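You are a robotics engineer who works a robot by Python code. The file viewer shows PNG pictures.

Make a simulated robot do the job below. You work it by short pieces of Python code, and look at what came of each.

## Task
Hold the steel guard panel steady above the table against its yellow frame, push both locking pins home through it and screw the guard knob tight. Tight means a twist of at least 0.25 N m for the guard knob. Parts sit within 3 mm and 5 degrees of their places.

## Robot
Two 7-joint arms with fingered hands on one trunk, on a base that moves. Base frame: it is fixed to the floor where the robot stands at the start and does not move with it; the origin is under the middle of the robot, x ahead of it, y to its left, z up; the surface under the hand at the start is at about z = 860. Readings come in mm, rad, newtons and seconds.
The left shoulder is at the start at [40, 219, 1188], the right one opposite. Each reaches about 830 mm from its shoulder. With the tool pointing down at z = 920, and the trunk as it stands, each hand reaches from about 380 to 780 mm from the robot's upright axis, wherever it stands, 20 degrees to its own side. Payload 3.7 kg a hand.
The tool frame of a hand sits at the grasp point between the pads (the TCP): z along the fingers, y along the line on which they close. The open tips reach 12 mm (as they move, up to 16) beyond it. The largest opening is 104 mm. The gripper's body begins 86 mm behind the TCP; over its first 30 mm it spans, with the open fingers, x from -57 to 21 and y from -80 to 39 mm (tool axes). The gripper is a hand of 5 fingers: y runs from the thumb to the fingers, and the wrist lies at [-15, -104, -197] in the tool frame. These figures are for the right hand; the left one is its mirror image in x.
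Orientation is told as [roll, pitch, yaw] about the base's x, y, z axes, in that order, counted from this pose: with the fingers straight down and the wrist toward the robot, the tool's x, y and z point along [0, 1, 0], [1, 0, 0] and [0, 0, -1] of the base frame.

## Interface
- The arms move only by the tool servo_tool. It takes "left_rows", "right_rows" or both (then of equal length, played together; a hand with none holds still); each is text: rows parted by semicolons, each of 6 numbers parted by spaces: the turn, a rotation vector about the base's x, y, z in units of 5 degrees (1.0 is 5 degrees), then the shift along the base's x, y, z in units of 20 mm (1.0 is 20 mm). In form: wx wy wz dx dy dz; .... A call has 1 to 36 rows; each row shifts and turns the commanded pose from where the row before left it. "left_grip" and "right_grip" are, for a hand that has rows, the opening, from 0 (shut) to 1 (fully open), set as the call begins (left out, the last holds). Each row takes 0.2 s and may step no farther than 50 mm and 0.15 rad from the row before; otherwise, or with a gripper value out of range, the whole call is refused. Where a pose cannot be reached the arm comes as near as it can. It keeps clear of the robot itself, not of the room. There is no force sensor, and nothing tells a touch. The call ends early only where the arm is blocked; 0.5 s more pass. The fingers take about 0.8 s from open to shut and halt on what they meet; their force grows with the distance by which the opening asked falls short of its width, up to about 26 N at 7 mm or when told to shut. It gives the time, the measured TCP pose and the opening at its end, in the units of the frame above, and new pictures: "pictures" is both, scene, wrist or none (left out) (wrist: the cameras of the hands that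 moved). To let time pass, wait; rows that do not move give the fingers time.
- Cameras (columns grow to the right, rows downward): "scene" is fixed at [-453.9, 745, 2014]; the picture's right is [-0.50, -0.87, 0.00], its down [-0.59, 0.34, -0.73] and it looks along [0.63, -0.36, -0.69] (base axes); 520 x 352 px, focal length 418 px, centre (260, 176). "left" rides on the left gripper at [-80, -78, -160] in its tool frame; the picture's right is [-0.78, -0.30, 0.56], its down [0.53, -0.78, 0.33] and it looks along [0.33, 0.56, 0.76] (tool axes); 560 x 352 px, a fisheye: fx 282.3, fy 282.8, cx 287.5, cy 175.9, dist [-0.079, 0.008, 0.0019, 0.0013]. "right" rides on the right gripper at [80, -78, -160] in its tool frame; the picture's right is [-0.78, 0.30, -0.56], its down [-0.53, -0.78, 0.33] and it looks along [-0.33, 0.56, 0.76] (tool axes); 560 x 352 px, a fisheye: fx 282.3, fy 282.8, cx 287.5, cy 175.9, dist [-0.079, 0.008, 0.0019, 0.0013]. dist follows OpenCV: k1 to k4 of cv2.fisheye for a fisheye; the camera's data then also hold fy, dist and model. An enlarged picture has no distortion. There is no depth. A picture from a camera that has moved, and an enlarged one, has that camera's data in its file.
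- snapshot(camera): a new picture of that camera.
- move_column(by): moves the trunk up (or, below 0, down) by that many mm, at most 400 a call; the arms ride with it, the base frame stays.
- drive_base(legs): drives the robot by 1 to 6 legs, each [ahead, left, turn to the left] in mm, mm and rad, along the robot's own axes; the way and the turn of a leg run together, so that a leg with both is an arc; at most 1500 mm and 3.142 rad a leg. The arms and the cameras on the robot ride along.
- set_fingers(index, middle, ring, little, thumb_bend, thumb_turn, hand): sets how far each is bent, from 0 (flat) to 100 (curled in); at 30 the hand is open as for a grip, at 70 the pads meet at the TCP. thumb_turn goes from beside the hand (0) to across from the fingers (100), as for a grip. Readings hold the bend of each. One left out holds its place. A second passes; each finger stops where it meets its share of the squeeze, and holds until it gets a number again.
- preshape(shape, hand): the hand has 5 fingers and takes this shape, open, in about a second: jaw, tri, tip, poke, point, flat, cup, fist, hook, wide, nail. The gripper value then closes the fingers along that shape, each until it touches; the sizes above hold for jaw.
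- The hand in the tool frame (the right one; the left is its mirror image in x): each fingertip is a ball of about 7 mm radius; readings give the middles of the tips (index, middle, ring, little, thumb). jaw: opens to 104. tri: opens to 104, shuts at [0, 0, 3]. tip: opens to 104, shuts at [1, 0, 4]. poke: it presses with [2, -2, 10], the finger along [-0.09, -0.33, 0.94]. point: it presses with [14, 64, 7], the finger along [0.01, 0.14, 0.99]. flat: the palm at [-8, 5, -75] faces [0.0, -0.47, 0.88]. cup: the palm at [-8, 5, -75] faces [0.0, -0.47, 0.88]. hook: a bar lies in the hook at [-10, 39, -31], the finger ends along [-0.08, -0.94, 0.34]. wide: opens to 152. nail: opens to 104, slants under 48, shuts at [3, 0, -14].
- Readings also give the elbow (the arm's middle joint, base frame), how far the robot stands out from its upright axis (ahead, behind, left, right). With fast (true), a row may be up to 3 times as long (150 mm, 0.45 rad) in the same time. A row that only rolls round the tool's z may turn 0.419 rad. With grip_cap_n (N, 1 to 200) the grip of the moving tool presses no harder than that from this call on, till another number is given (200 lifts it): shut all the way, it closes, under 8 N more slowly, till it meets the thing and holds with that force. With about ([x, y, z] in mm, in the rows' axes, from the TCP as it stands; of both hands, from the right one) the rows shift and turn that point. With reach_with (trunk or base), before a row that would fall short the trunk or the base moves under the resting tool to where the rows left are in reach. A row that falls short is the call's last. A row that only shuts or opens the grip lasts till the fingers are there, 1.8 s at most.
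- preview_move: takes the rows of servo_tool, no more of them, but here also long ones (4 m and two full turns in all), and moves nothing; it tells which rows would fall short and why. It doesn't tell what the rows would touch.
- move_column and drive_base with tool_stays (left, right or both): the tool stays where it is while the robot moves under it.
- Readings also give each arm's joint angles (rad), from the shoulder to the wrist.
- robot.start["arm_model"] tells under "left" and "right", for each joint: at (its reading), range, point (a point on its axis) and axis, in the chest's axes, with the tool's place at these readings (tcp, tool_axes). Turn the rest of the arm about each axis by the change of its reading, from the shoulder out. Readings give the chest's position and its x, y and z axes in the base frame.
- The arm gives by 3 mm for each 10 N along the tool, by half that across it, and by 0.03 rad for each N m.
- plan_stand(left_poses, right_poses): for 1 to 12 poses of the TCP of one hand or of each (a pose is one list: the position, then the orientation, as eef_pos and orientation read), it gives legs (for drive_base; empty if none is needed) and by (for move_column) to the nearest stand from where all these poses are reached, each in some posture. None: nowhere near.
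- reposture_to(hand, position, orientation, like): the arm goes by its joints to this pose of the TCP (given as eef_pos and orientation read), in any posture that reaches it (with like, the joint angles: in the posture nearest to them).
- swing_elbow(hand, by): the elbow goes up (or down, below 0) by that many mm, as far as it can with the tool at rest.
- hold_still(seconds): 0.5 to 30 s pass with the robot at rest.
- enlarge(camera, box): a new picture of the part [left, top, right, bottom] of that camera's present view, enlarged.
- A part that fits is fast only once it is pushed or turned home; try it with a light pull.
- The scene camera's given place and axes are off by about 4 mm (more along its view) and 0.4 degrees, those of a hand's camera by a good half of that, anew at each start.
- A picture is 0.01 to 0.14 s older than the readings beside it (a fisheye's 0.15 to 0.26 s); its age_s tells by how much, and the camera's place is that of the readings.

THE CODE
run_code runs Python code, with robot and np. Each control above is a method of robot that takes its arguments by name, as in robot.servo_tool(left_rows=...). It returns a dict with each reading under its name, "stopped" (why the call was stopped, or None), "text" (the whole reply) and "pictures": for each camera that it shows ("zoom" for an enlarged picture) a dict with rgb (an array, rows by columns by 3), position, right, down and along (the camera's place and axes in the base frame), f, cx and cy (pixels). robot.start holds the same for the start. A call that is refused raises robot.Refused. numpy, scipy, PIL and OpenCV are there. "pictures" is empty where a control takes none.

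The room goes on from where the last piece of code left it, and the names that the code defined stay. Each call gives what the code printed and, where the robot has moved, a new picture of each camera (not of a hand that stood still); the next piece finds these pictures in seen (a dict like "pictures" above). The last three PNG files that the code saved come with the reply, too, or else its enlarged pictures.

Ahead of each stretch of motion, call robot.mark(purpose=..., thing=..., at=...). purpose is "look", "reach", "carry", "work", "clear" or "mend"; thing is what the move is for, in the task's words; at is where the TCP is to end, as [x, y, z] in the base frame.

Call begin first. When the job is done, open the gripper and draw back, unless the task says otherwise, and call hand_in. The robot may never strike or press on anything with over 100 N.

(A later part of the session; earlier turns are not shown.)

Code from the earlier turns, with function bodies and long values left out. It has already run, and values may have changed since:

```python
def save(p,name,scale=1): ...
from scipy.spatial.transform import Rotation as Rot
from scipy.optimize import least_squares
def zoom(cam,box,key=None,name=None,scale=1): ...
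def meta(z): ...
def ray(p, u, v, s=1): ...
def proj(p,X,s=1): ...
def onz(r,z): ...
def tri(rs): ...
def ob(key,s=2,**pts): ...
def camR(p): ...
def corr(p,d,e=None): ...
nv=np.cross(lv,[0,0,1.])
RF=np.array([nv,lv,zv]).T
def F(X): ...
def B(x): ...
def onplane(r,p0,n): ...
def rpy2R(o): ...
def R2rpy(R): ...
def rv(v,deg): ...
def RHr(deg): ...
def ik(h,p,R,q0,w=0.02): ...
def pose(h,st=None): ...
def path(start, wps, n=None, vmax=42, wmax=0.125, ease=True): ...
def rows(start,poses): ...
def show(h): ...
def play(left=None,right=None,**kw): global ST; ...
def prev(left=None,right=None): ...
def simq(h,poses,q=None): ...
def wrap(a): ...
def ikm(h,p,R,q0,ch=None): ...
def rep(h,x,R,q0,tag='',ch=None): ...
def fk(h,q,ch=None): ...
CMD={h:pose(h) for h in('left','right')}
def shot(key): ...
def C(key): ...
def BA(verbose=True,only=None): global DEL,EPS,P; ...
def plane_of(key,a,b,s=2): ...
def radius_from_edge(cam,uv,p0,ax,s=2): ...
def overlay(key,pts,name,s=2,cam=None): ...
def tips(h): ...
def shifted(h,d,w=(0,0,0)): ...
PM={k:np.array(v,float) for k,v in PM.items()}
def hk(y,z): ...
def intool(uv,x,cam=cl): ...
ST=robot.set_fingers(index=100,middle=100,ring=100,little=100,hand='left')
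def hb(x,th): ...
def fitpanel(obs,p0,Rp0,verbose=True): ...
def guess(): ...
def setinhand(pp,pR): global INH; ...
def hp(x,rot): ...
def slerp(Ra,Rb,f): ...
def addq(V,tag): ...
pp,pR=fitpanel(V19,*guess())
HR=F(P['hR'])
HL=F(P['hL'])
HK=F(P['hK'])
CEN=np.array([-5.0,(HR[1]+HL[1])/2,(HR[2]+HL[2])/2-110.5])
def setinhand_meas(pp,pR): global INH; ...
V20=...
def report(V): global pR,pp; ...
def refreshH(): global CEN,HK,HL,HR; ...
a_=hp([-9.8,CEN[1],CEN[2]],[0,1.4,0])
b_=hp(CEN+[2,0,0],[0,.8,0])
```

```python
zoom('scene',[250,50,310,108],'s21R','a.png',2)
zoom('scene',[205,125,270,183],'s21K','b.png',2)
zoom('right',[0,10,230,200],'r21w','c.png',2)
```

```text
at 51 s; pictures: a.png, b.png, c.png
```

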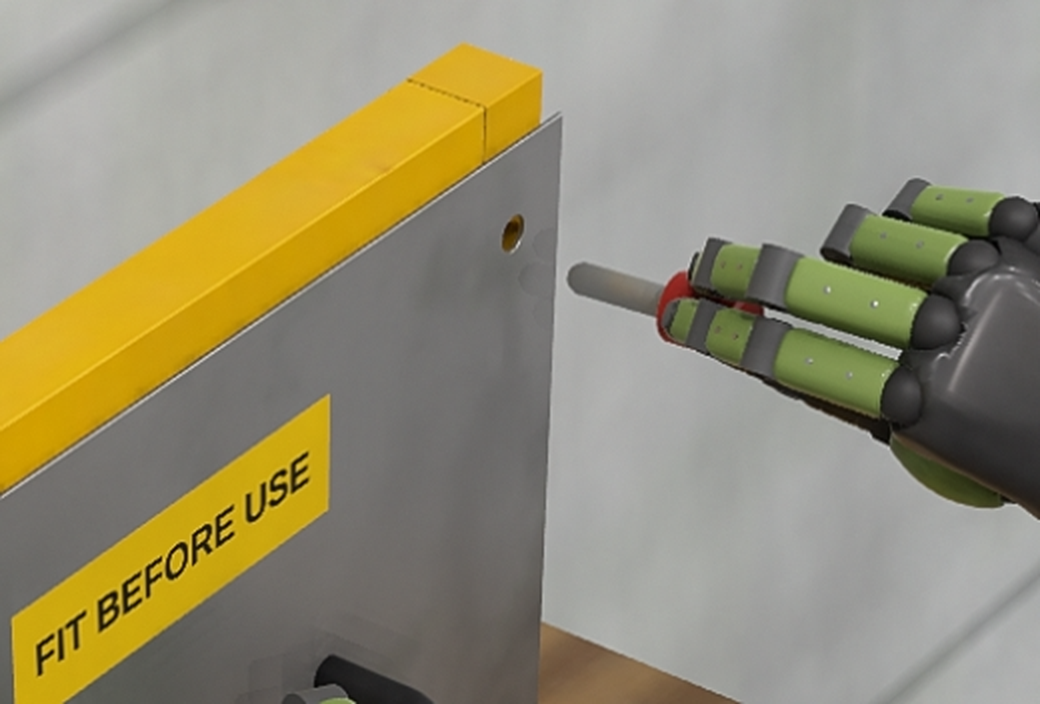

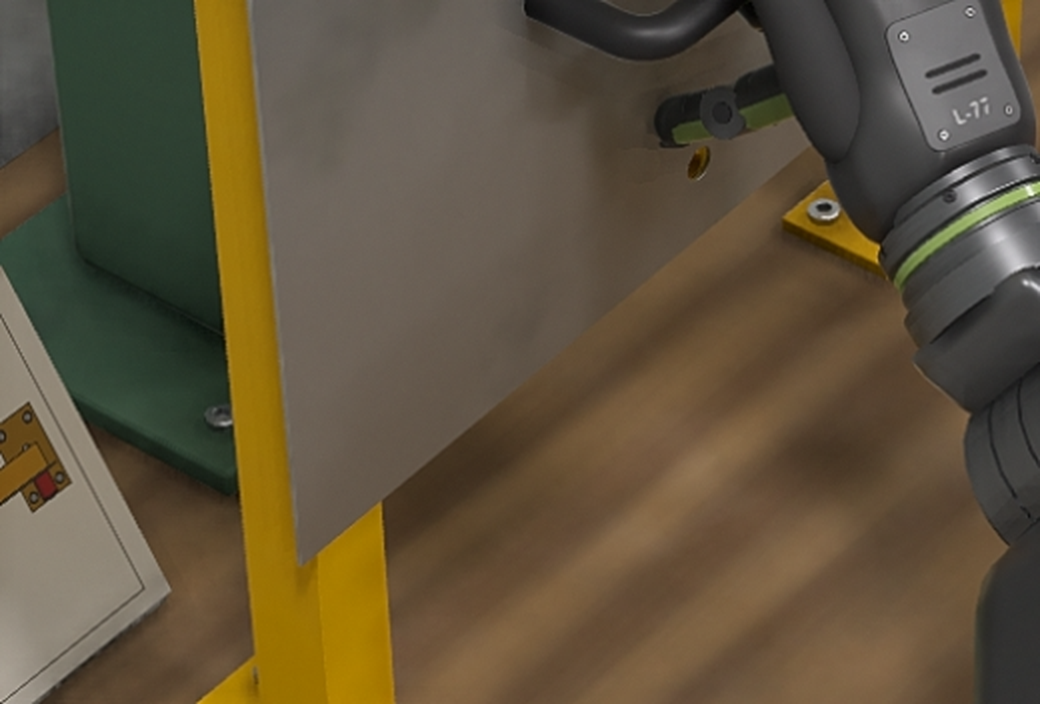

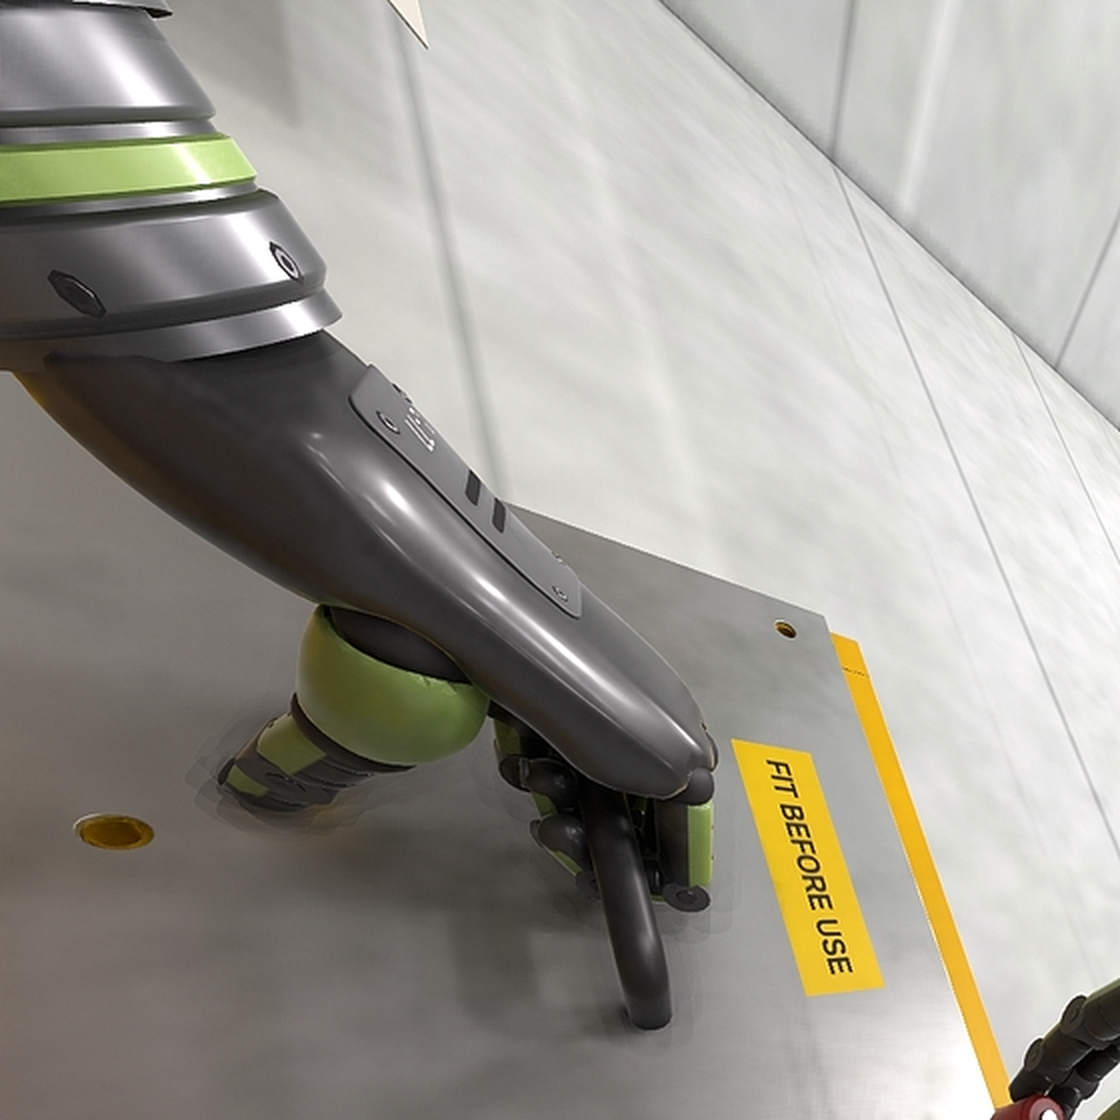

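```python
V21=[('s21L','TL',225,425),('s21L','hL',295.5,476),('s21L','labTL',521,350),('s21L','labBL',526,471),('s21L','labTR',840,126),('s21L','labBR',838,242),
('s21R','hR',513,234),('s21R','TR',562,113),('s21K','hK',699,163),('s21K','BL',302,566),
('r21','hR',418.5,612),('r21w','hK',114,832),('r21w','hL',785.5,629),('r21w','TL',825,615),('r21w','labBL',731,740),('r21w','labTL',807,753),('r21w','labTR',885,988),('r21w','labBR',808,996),
('l21r','hR',276.5,560)]
addq(V21,'q21'); ob('l21r',topRR=(175,321))
BA(verbose=False); refreshH(); print(HR,HL,HK)
report(V21)
def fitpin(edges,pts,b0,ax0,verbose=True,rs=None):
    # edges: (key,'s'|'h',u,v) outline points; pts: (key,dist from button top,u,v)
    e1=np.cross(ax0,[0.3,0.1,1.]);e1/=np.linalg.norm(e1);e2=np.cross(ax0,e1)
    def un(x): a=ax0+x[3]*e1+x[4]*e2; return b0+x[:3],a/np.linalg.norm(a)
    def res(x):
        b,a=un(x); r=[]
        for k,t,u,v in edges: r.append(abs(radius_from_edge(C(k),(u+.5,v+.5),b,a))-(x[5] if t=='s' else x[6]))
        for k,s,u,v in pts:
            o,d=ray(C(k),u+.5,v+.5,2); r+=list(np.cross(b+s*a-o,d))
        r+=[(x[5]-(rs or 4.8))*(3 if rs else .1),(x[6]-10.7)*.3]
        return np.array(r)
    s=least_squares(res,[0,0,0,0,0,4.8,10.7]); b,a=un(s.x)
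    if verbose:
        tp,tR=pose('right')
        print('res',s.fun.round(2),'radii',s.x[5:]); print('button F',F(b),'axis',a@RF,'in tool',tR.T@(b-tp),tR.T@a)
    return b,a
tp,tR=pose('right')
pb,pa=fitpin([('l21r','s',234,90),('l21r','s',246,370),('l21r','s',346,60),('l21r','s',346,350),('r21','s',565,497),('r21','s',470,528),('r21','s',595,605),('r21','s',500,631),('r21','h',640,396),('r21','h',760,345),
('s21R','s',600,266),('s21R','s',650,281),('s21R','s',590,298),('s21R','s',645,313)],[('r21',0,882,455)],tp-10*tR[:,2],tR[:,2])
def along(k,u,v,b,a):
    o,d=ray(C(k),u+.5,v+.5,2); M=np.array([a,-d]).T; return np.linalg.lstsq(M,o-b,rcond=None)[0][0]
print('taper start',along('l21r',297,375,pb,pa),'tip',along('l21r',294,402,pb,pa),along('s21R',574,275,pb,pa))
for s in (27,50,62): print(s,F(pb+s*pa)-HR)
```

```text
[  -3.47 -165.41 1230.62] [  -3.62  172.86 1230.57] [  -2.92    3.73 1010.95]
res [ 1.7  0.2 -0.6  0.7 -1.5  0.5 -1.9 -1.3 -0.8 -1.7 -0.1 -1.2  0.3 -1.2  0.2  0.6 -1.6  2.1 -0.7  2.8  1.3  1.2 -0.5 -0.1  0.4 -0.1 -0.9  0.4 -0.5 -1.7  2.7
 -0.3 -0.1 -0.3 -1.8  0.9  0.  -0.3]
 centre F [  -5.37    3.94 1121.3 ] rot vs upright (n,l,z) deg [-0.25 -0.23  0.2 ]
 bar centre in tool [ 16.1    7.59 -57.84] rot in hand (n,l,z of panel) [-5.17 -7.45 16.6 ]
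hL [-2.77  1.37  0.48]
hR [-1.74  0.05  1.93]
hK [-2.01 -0.26  0.56]
res [-0.04  0.    0.01 -0.08 -0.    0.17  0.15  0.09 -0.15  0.18  0.02 -0.16  0.07 -0.21 -0.   -0.    0.    0.01  0.1 ] radii [ 4.89 11.04]
button F [ -92.55 -165.77 1230.23] axis [ 1.    0.02 -0.06] in tool [ 4.24  0.15 -9.67] [ 0.06 -0.02  1.  ]
taper start 61.849784001297884 tip 64.57583087393456 63.98518185492358
27 [-62.14   0.26  -2.02]
50 [-39.19   0.78  -3.4 ]
62 [-27.21   1.06  -4.13]
at 51 s; pictures: none, as the robot has not moved
```

```python
robot.mark(purpose='work',thing='steel guard panel',at=shifted('left',[1,-.4,-1.2])[0].round().tolist())
play(left=[shifted('left',[.5,-.2,-.6],[.12,.1,0]),shifted('left',[1,-.4,-1.2],[.25,.2,0])])
print(ST['left_fingertips'][4],ST['right_fingertips'])
robot.mark(purpose='carry',thing='first locking pin',at=B([-68,-168,1232]).round().tolist())
tgt=shifted('right',[13,0,2])
play(right=path(CMD['right'],[tgt],n=5),grip_cap_n=10)
print(ST['left_fingertips'][4],ST['right_fingertips'])
for i in range(2):
    ST=robot.hold_still(seconds=.5); print(ST['left_fingertips'][4],ST['right_fingertips'])
zoom('scene',[250,50,310,108],'s22R','a.png',2)
zoom('right',[200,180,320,280],'r22','b.png',2)
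zoom('left',[330,10,430,90],'l22r','c.png',2)
```

```text
left F [  -0.23  -26.92 1104.5 ] err [-2.62 -3.26  0.28] rot err deg [-1.44  0.69  0.39] open 69.4 q [0.96, -0.002, -1.107, 1.166, -1.389, -0.733, 1.934] elbow [-377.13  291.13 1011.6 ]
stopped None clock 52.0 chest [21.8, -49.3, 1187.6]
[36.1, -68.1, -12.7] [[9.0, 13.2, 4.2], [-10.1, 10.4, 2.3], [-24.9, -4.9, -65.7], [-36.8, -5.2, -70.2], [3.4, -15.1, 2.8]]
right F [ -70.05 -168.44 1232.3 ] err [-1.05  0.26 -1.  ] rot err deg [ 0.21  0.07 -0.08] open 12.5 q [0.96, 1.115, -0.853, 1.89, -1.166, -0.267, 1.585] elbow [-509.41 -410.94 1112.2 ]
stopped None clock 53.5 chest [21.8, -49.1, 1187.6]
[36.1, -68.1, -12.7] [[8.9, 12.2, 2.5], [-7.7, 11.9, 2.8], [-24.9, -4.9, -65.7], [-36.8, -5.2, -70.2], [-0.8, -17.8, 2.8]]
[36.1, -68.1, -12.7] [[8.8, 11.8, 4.1], [-8.1, 12.0, 3.8], [-24.9, -4.9, -65.7], [-36.8, -5.2, -70.2], [-0.8, -17.8, 2.8]]
[36.1, -68.1, -12.7] [[8.8, 11.8, 4.1], [-8.1, 12.0, 3.8], [-24.9, -4.9, -65.7], [-36.8, -5.2, -70.2], [-0.8, -17.8, 2.8]]
at 54 s; pictures: scene, right, a.png, b.png, c.png
```

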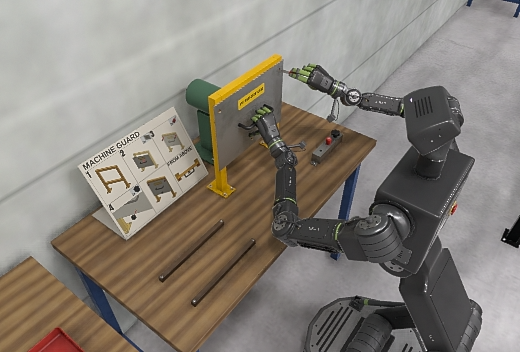

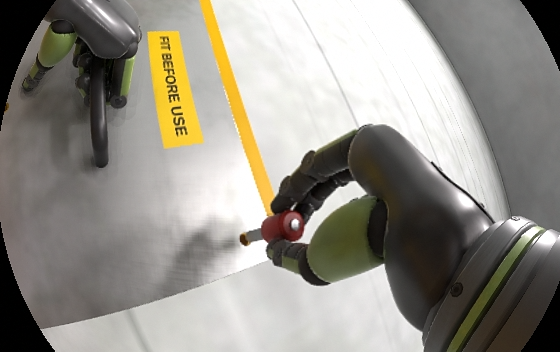

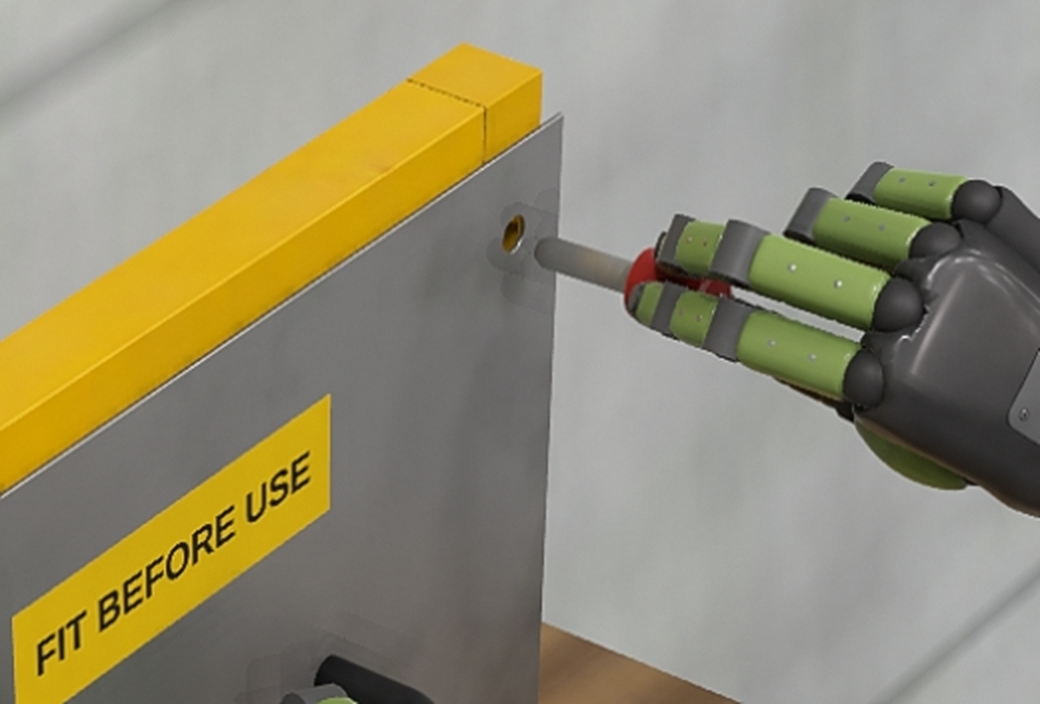

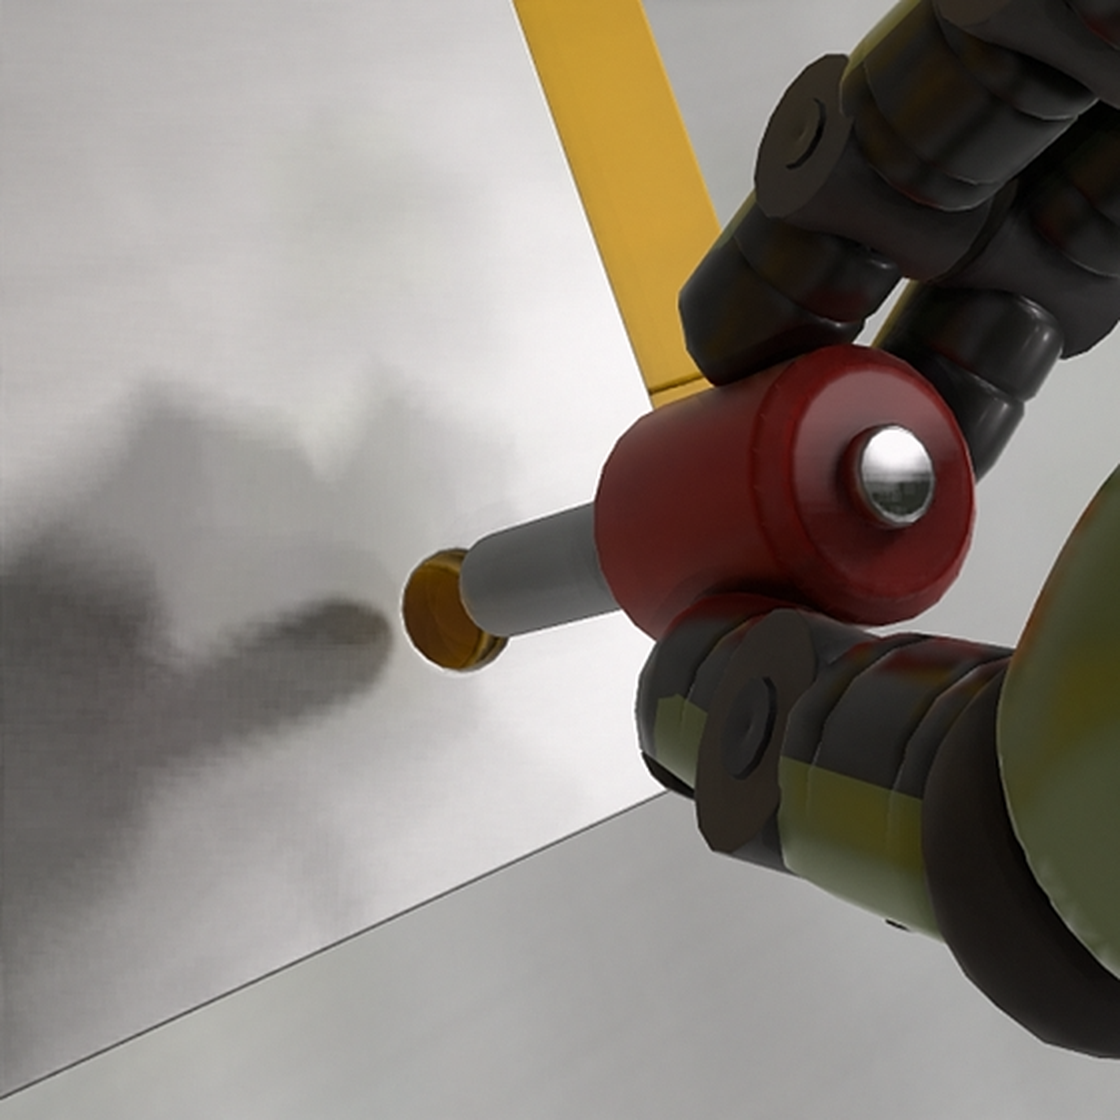

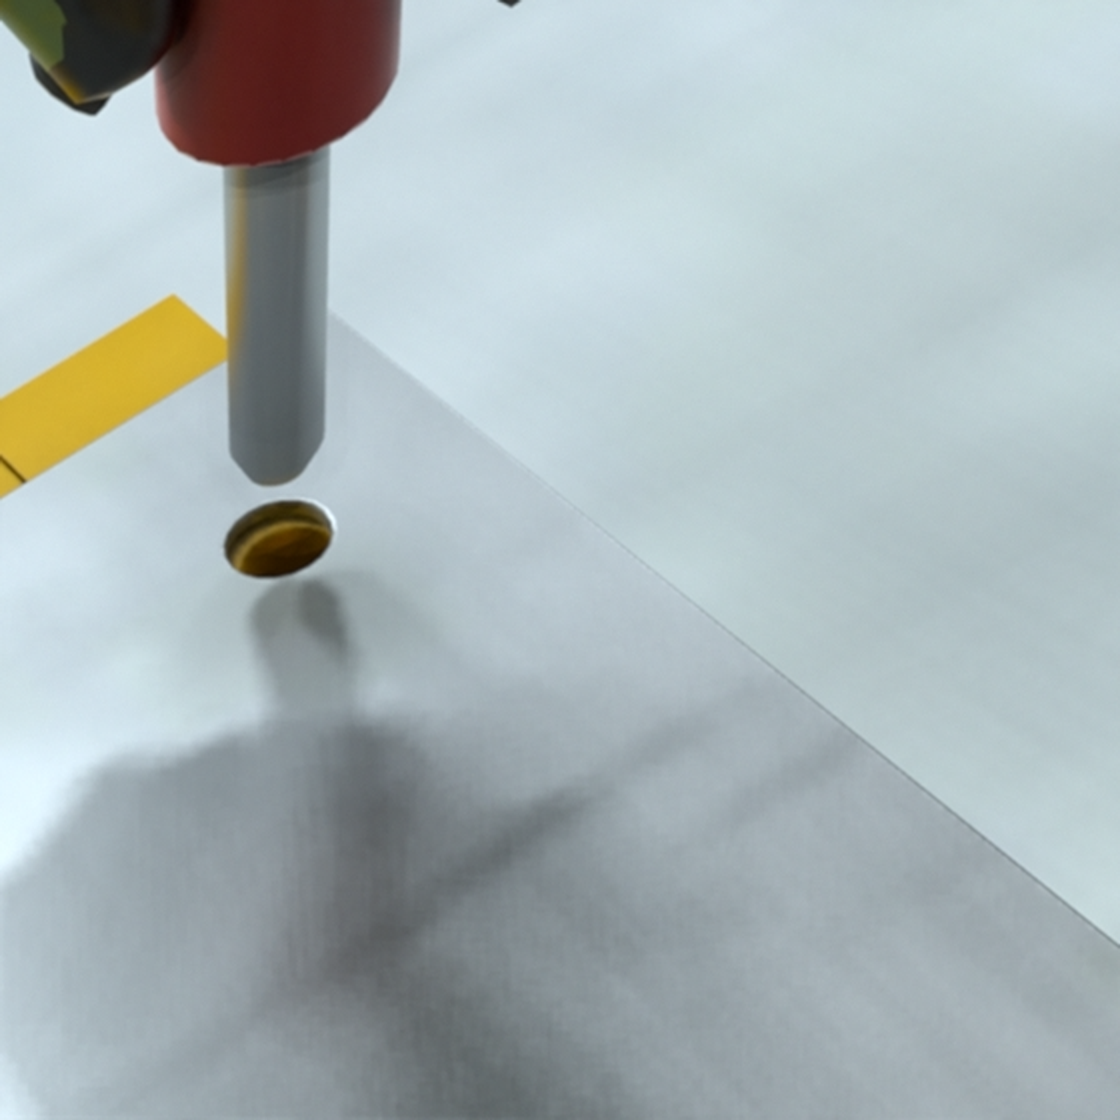

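```python
zoom('right',[228,220,268,260],'r22z','a.png',2)
zoom('left',[343,18,379,54],'l22z','b.png',2)
```

```text
at 54 s; pictures: a.png, b.png
```

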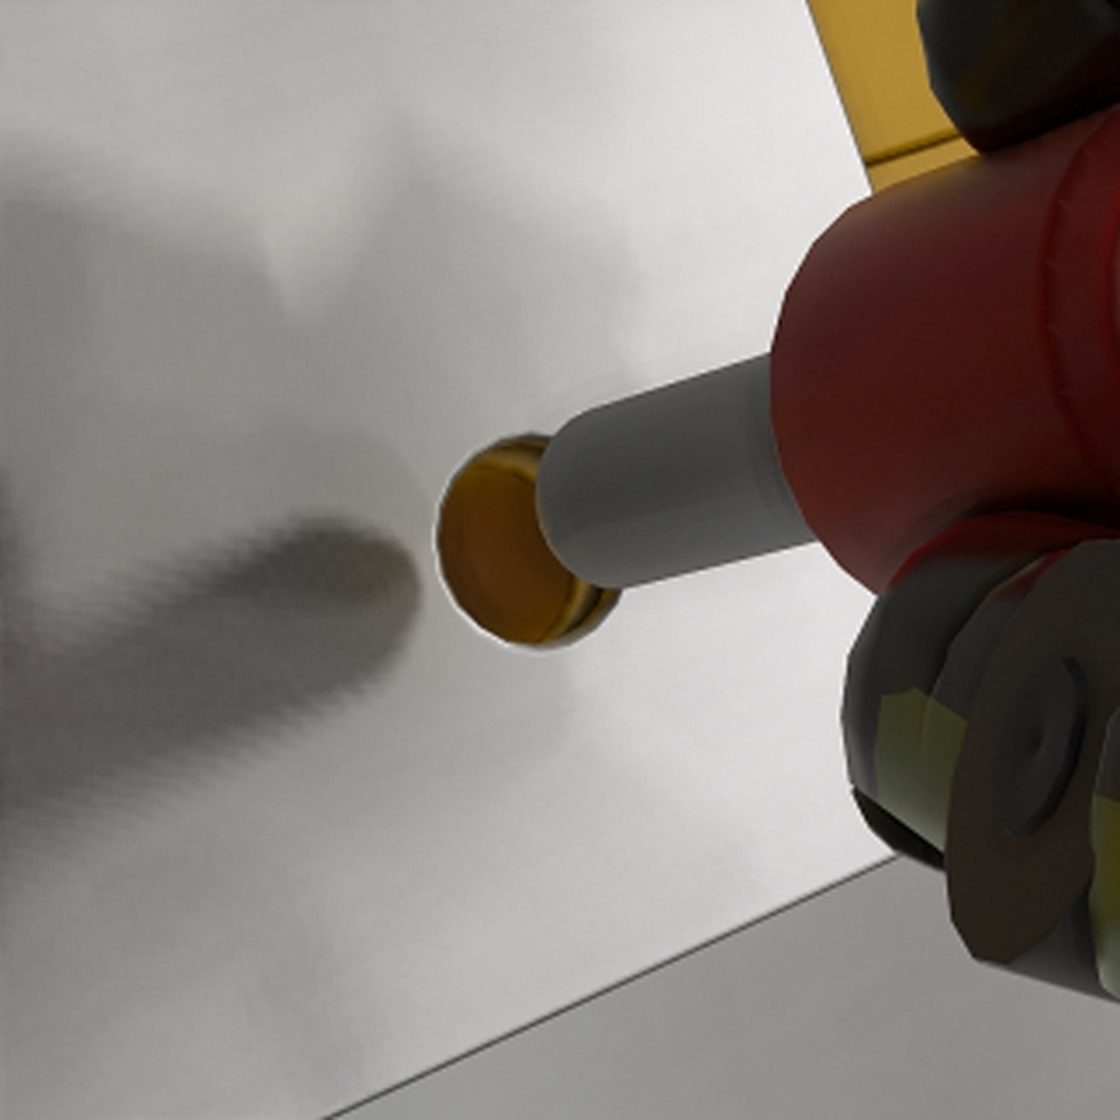

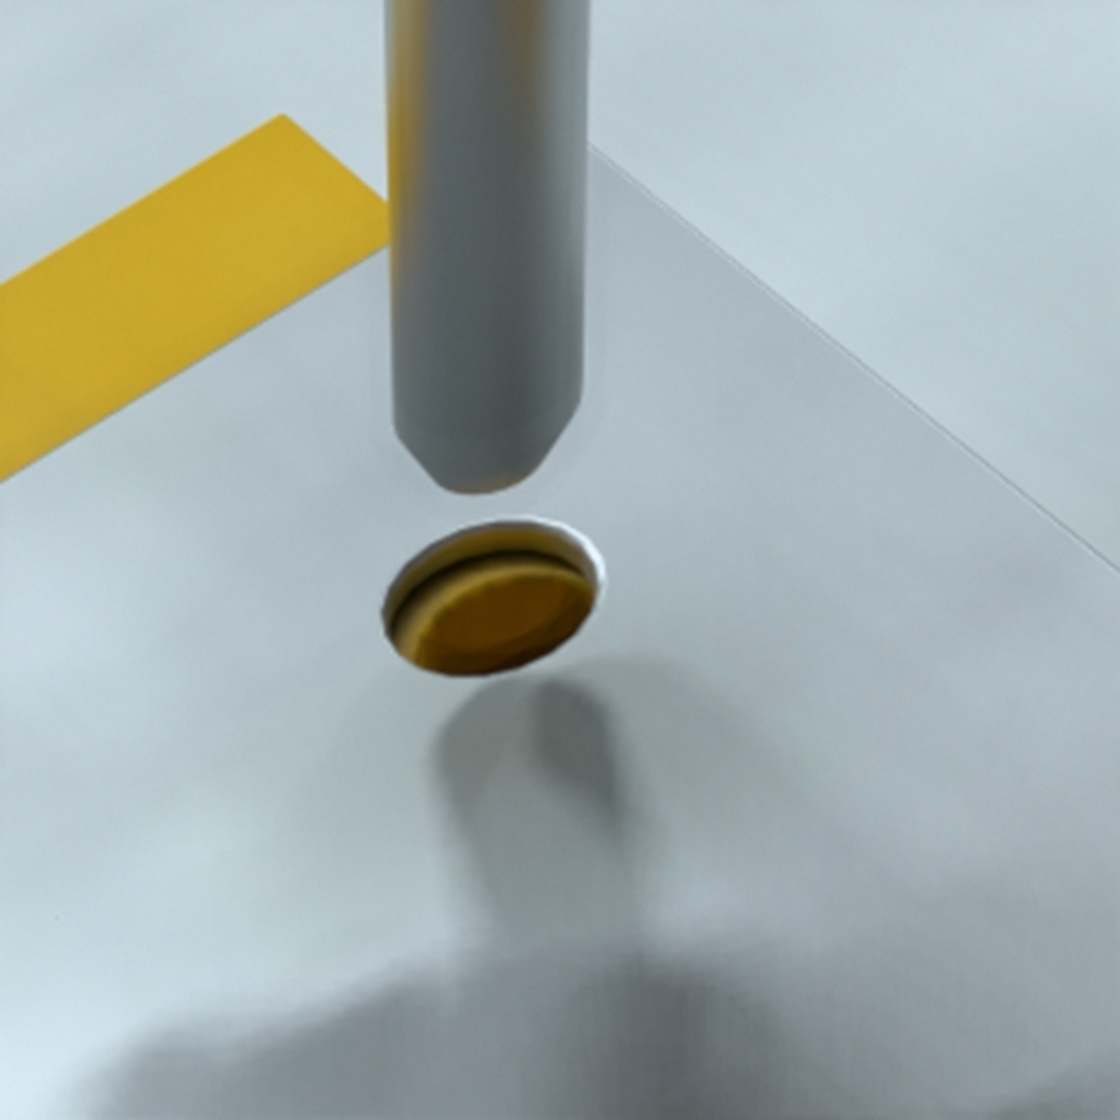

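```python
ob('r22z',q22hR=(535,541)); ob('l22z',q22hR=(494,595),topRR=(283,113)); ob('s22R',q22hR=(513.5,234.5))
ob('r22',q22hR=(457,610))
BA(verbose=False); refreshH(); print('panel hole - frame hole',F(P['q22hR'])-HR)
def circ(key,uvs,n,r=None):
    X=np.array([F(onplane(ray(C(key),u+.5,v+.5,2),B([n,0,0]),nv))[1:] for u,v in uvs])
    f=lambda x: np.linalg.norm(X-x[:2],axis=1)-(r or x[2])
    s=least_squares(f,[*X.mean(0)-[0,3],5]); return s.x
npn=F(P['q22hR'])[0]
print('panel rim R',circ('r22z',[(435,540),(462,468),(530,432),(470,622),(535,651),(600,625)],npn))
print('panel rim L',circ('l22z',[(381,612),(420,555),(520,514),(590,540),(606,580),(560,648),(470,677),(400,655)],npn))
print('frame rim R',circ('r22z',[(478,467),(505,468),(535,482),(574,585),(568,610),(545,640)],npn+2,5.25))
print('frame rim L',circ('l22z',[(408,655),(425,620),(470,588),(530,571),(580,580)],npn+2,5.25))
tp,tR=pose('right')
pb,pa=fitpin([('l22z','s',385,10),('l22z','s',393,390),('l22z','s',590,10),('l22z','s',583,380),('l22r','s',224,180),('l22r','s',330,160),('r22z','s',760,355),('r22z','s',610,404),('r22z','s',805,544),('r22z','s',630,586),('r22','h',660,408),('r22','h',770,365)],[('r22',0,897,474)],tp-10*tR[:,2],tR[:,2])
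print('tip',along('l22z',486,468,pb,pa))
for s in (27,50,65): print(s,F(pb+s*pa)-F(P['q22hR']),F(pb+s*pa)-HR)
```

```text
panel hole - frame hole [-1.87  0.09  1.35]
panel rim R [-164.95 1232.1     6.19]
panel rim L [-164.93 1231.94    6.16]
frame rim R [-165.2  1230.36    5.  ]
frame rim L [-164.9  1230.57    5.  ]
res [ 0.04  0.01 -0.03  0.04 -0.03 -0.01  0.04 -0.03  0.   -0.04 -0.12  0.13  0.03  0.02 -0.05  0.01  0.03] radii [ 4.91 10.79]
button F [ -81.36 -166.01 1231.75] axis [ 1.    0.03 -0.01] in tool [  2.01   1.34 -11.23] [0.03 0.01 1.  ]
tip 66.51979078973679
27 [-48.82  -0.2   -0.68] [-50.69  -0.11   0.67]
50 [-25.83   0.52  -1.02] [-27.7    0.61   0.33]
65 [-10.84   0.99  -1.25] [-12.71   1.08   0.1 ]
at 54 s; pictures: none, as the robot has not moved
```

```python
def pin_target(pb,pa,hole,depth,L=66.5):
    # right-hand command that puts the pin along n with its tip `depth` past n=hole[0]
    w=np.cross(pa,nv); Rr=Rot.from_rotvec(w).as_matrix()
    tip=pb+L*pa; p,R=CMD['right']
    return (B(np.array(hole)+[depth,0,0])+Rr@(p-tip),Rr@R)
hole=np.array([npn,HR[1],HR[2]+.3])
Rp=[pin_target(pb,pa,hole,d) for d in (-7,-4.5,-2.5,-.5,1.5,3.5,6,9,12,14)]
robot.mark(purpose='work',thing='first locking pin',at=pin_target(pb,pa,hole,39)[0].round().tolist())
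play(left=[shifted('left',[0,0,-1.2])],right=Rp)
print(ST['left_fingertips'][4],ST['right_fingertips'])
zoom('scene',[250,50,310,108],'s23R','a.png',2)
zoom('right',[200,180,320,280],'r23','b.png',2)
zoom('left',[330,10,430,90],'l23r','c.png',2)
```

```text
left F [  -0.43  -27.38 1104.3 ] err [-2.82 -3.72  1.28] rot err deg [-1.3   0.72  0.55] open 70.1 q [0.96, -0.003, -1.108, 1.162, -1.391, -0.735, 1.936] elbow [-377.34  288.61 1014.7 ]
right F [ -46.6  -168.09 1233.2 ] err [-0.79  0.04  0.49] rot err deg [-0.03  0.28  0.2 ] open 13.2 q [0.983, 1.04, -0.855, 1.808, -1.183, -0.257, 1.552] elbow [-487.56 -397.38 1103.  ]
stopped None clock 56.7 chest [21.4, -49.6, 1187.6]
[36.1, -68.1, -12.7] [[9.2, 12.9, 4.1], [-9.5, 11.6, 3.8], [-24.9, -4.9, -65.7], [-36.8, -5.2, -70.2], [0.2, -17.0, 3.5]]
at 57 s; pictures: scene, right, a.png, b.png, c.png
```

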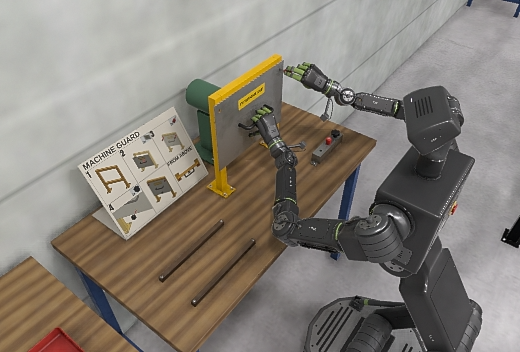

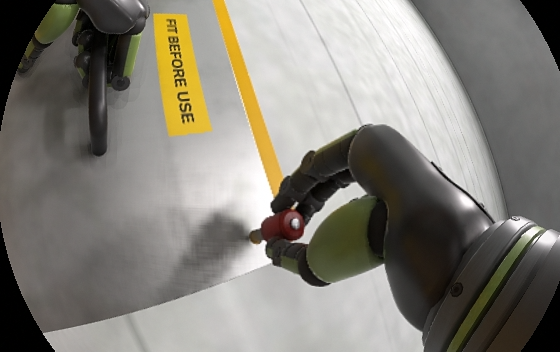

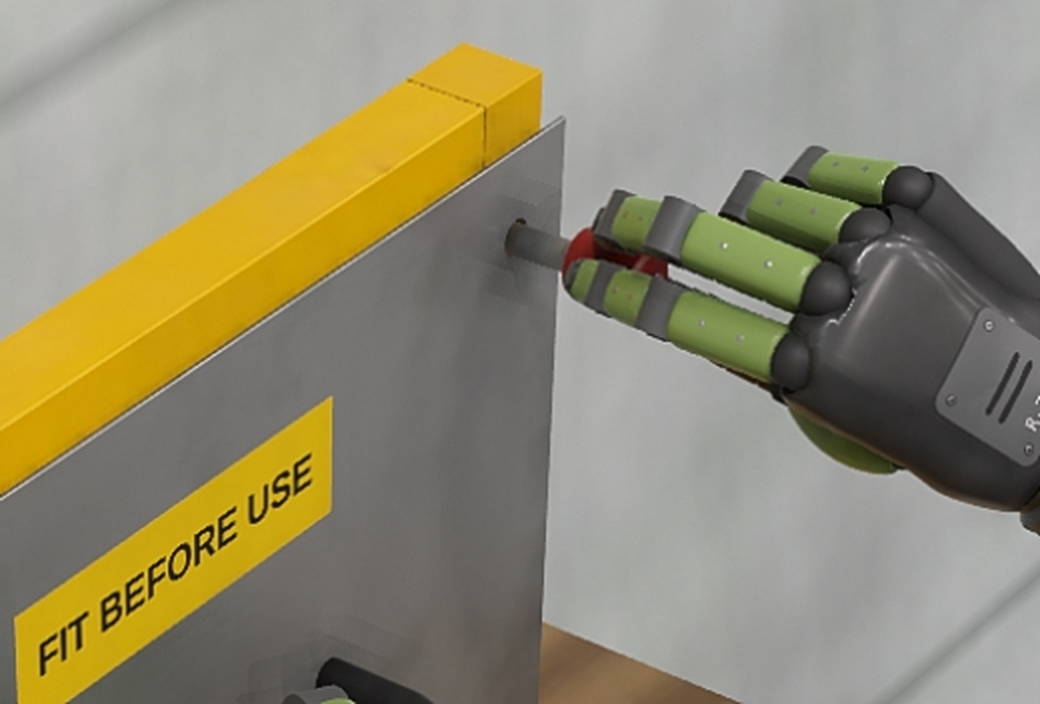

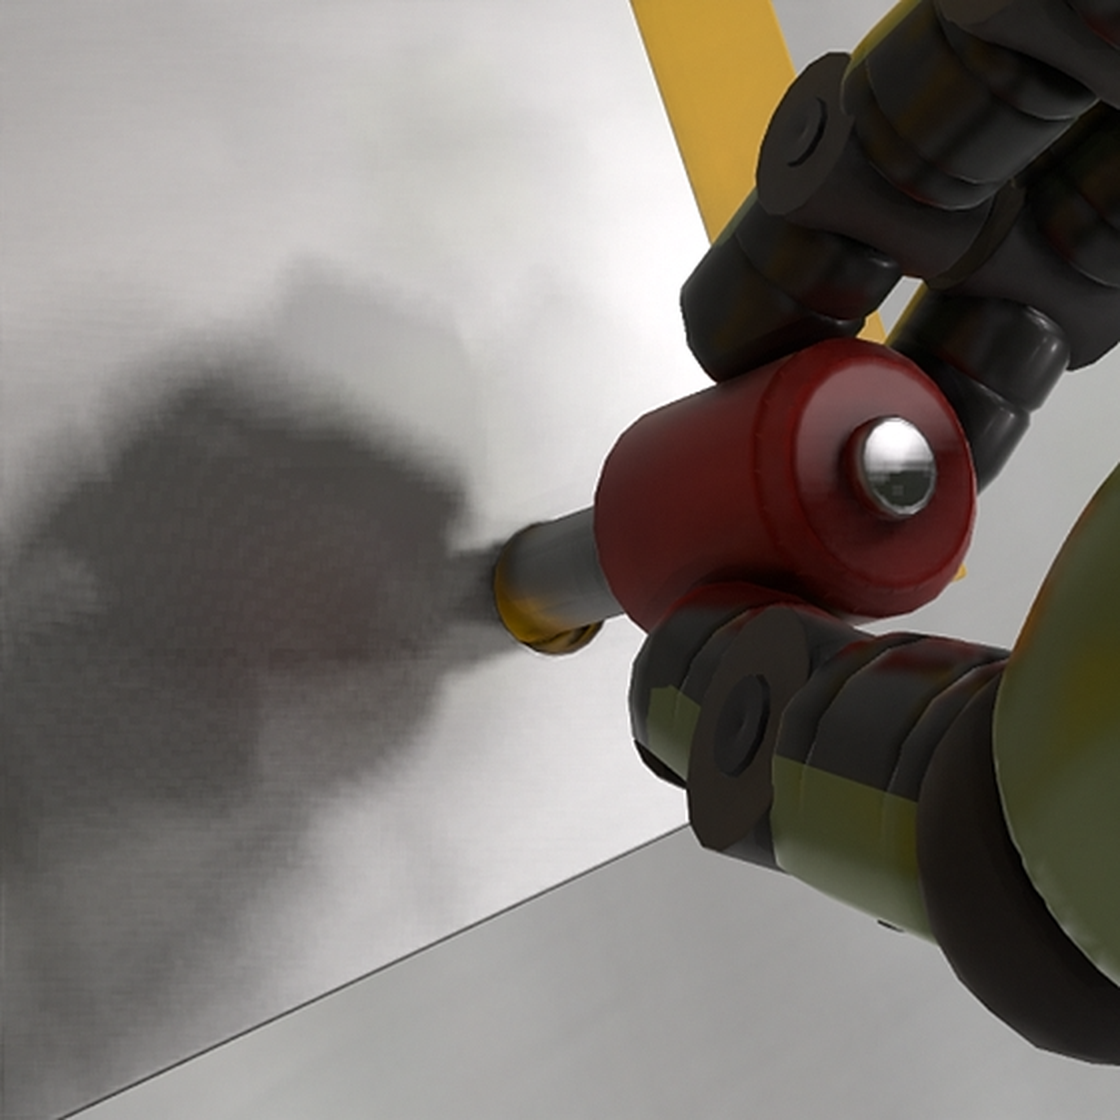

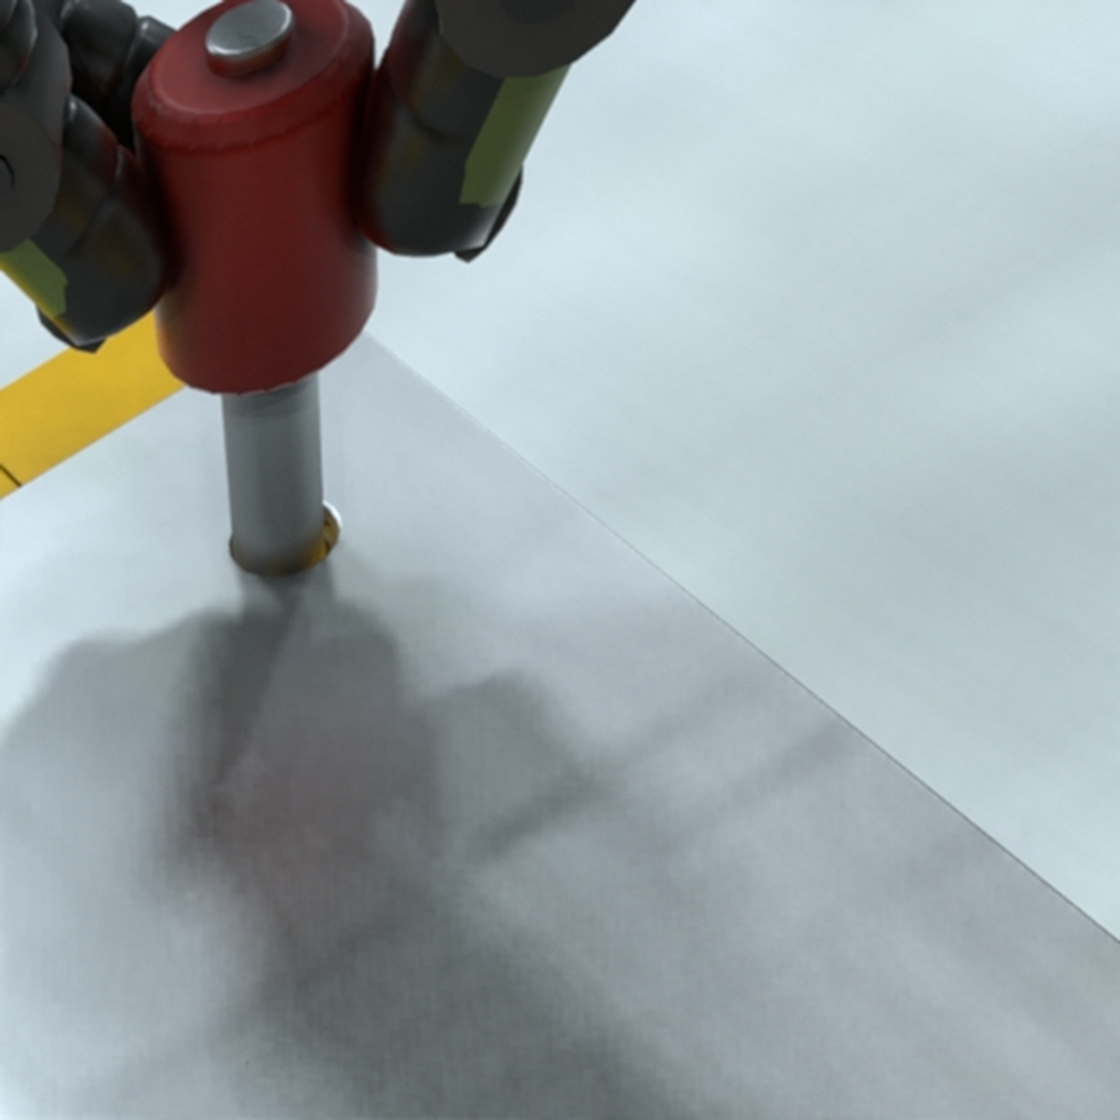

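```python
Rp=[pin_target(pb,pa,hole,d) for d in (17,22,27,32,35.5,38,40,42,43)]
play(right=Rp,grip_cap_n=22)
print(ST['left_fingertips'][4],ST['right_fingertips'])
zoom('scene',[250,50,310,108],'s24R','a.png',2)
zoom('right',[200,180,320,280],'r24','b.png',2)
zoom('left',[330,0,400,70],'l24r','c.png',2)
```

```text
right F [ -16.75 -166.04 1231.6 ] err [-23.14   2.26  -0.87] rot err deg [0.12 0.08 0.82] open 12.1 q [0.986, 0.918, -0.817, 1.665, -1.368, -0.211, 1.656] elbow [-466.14 -372.43 1087.9 ]
stopped stopped in row 9 (right hand): the arm was blocked; the commanded pose is now the measured one clock 58.8 chest [18.0, -52.5, 1186.7]
[36.4, -66.5, -11.3] [[7.1, 11.2, 3.3], [-11.6, 9.1, 2.4], [-24.7, -3.9, -64.9], [-37.0, -5.2, -69.8], [-1.3, -17.1, 3.5]]
at 59 s; pictures: scene, right, a.png, b.png, c.png
```

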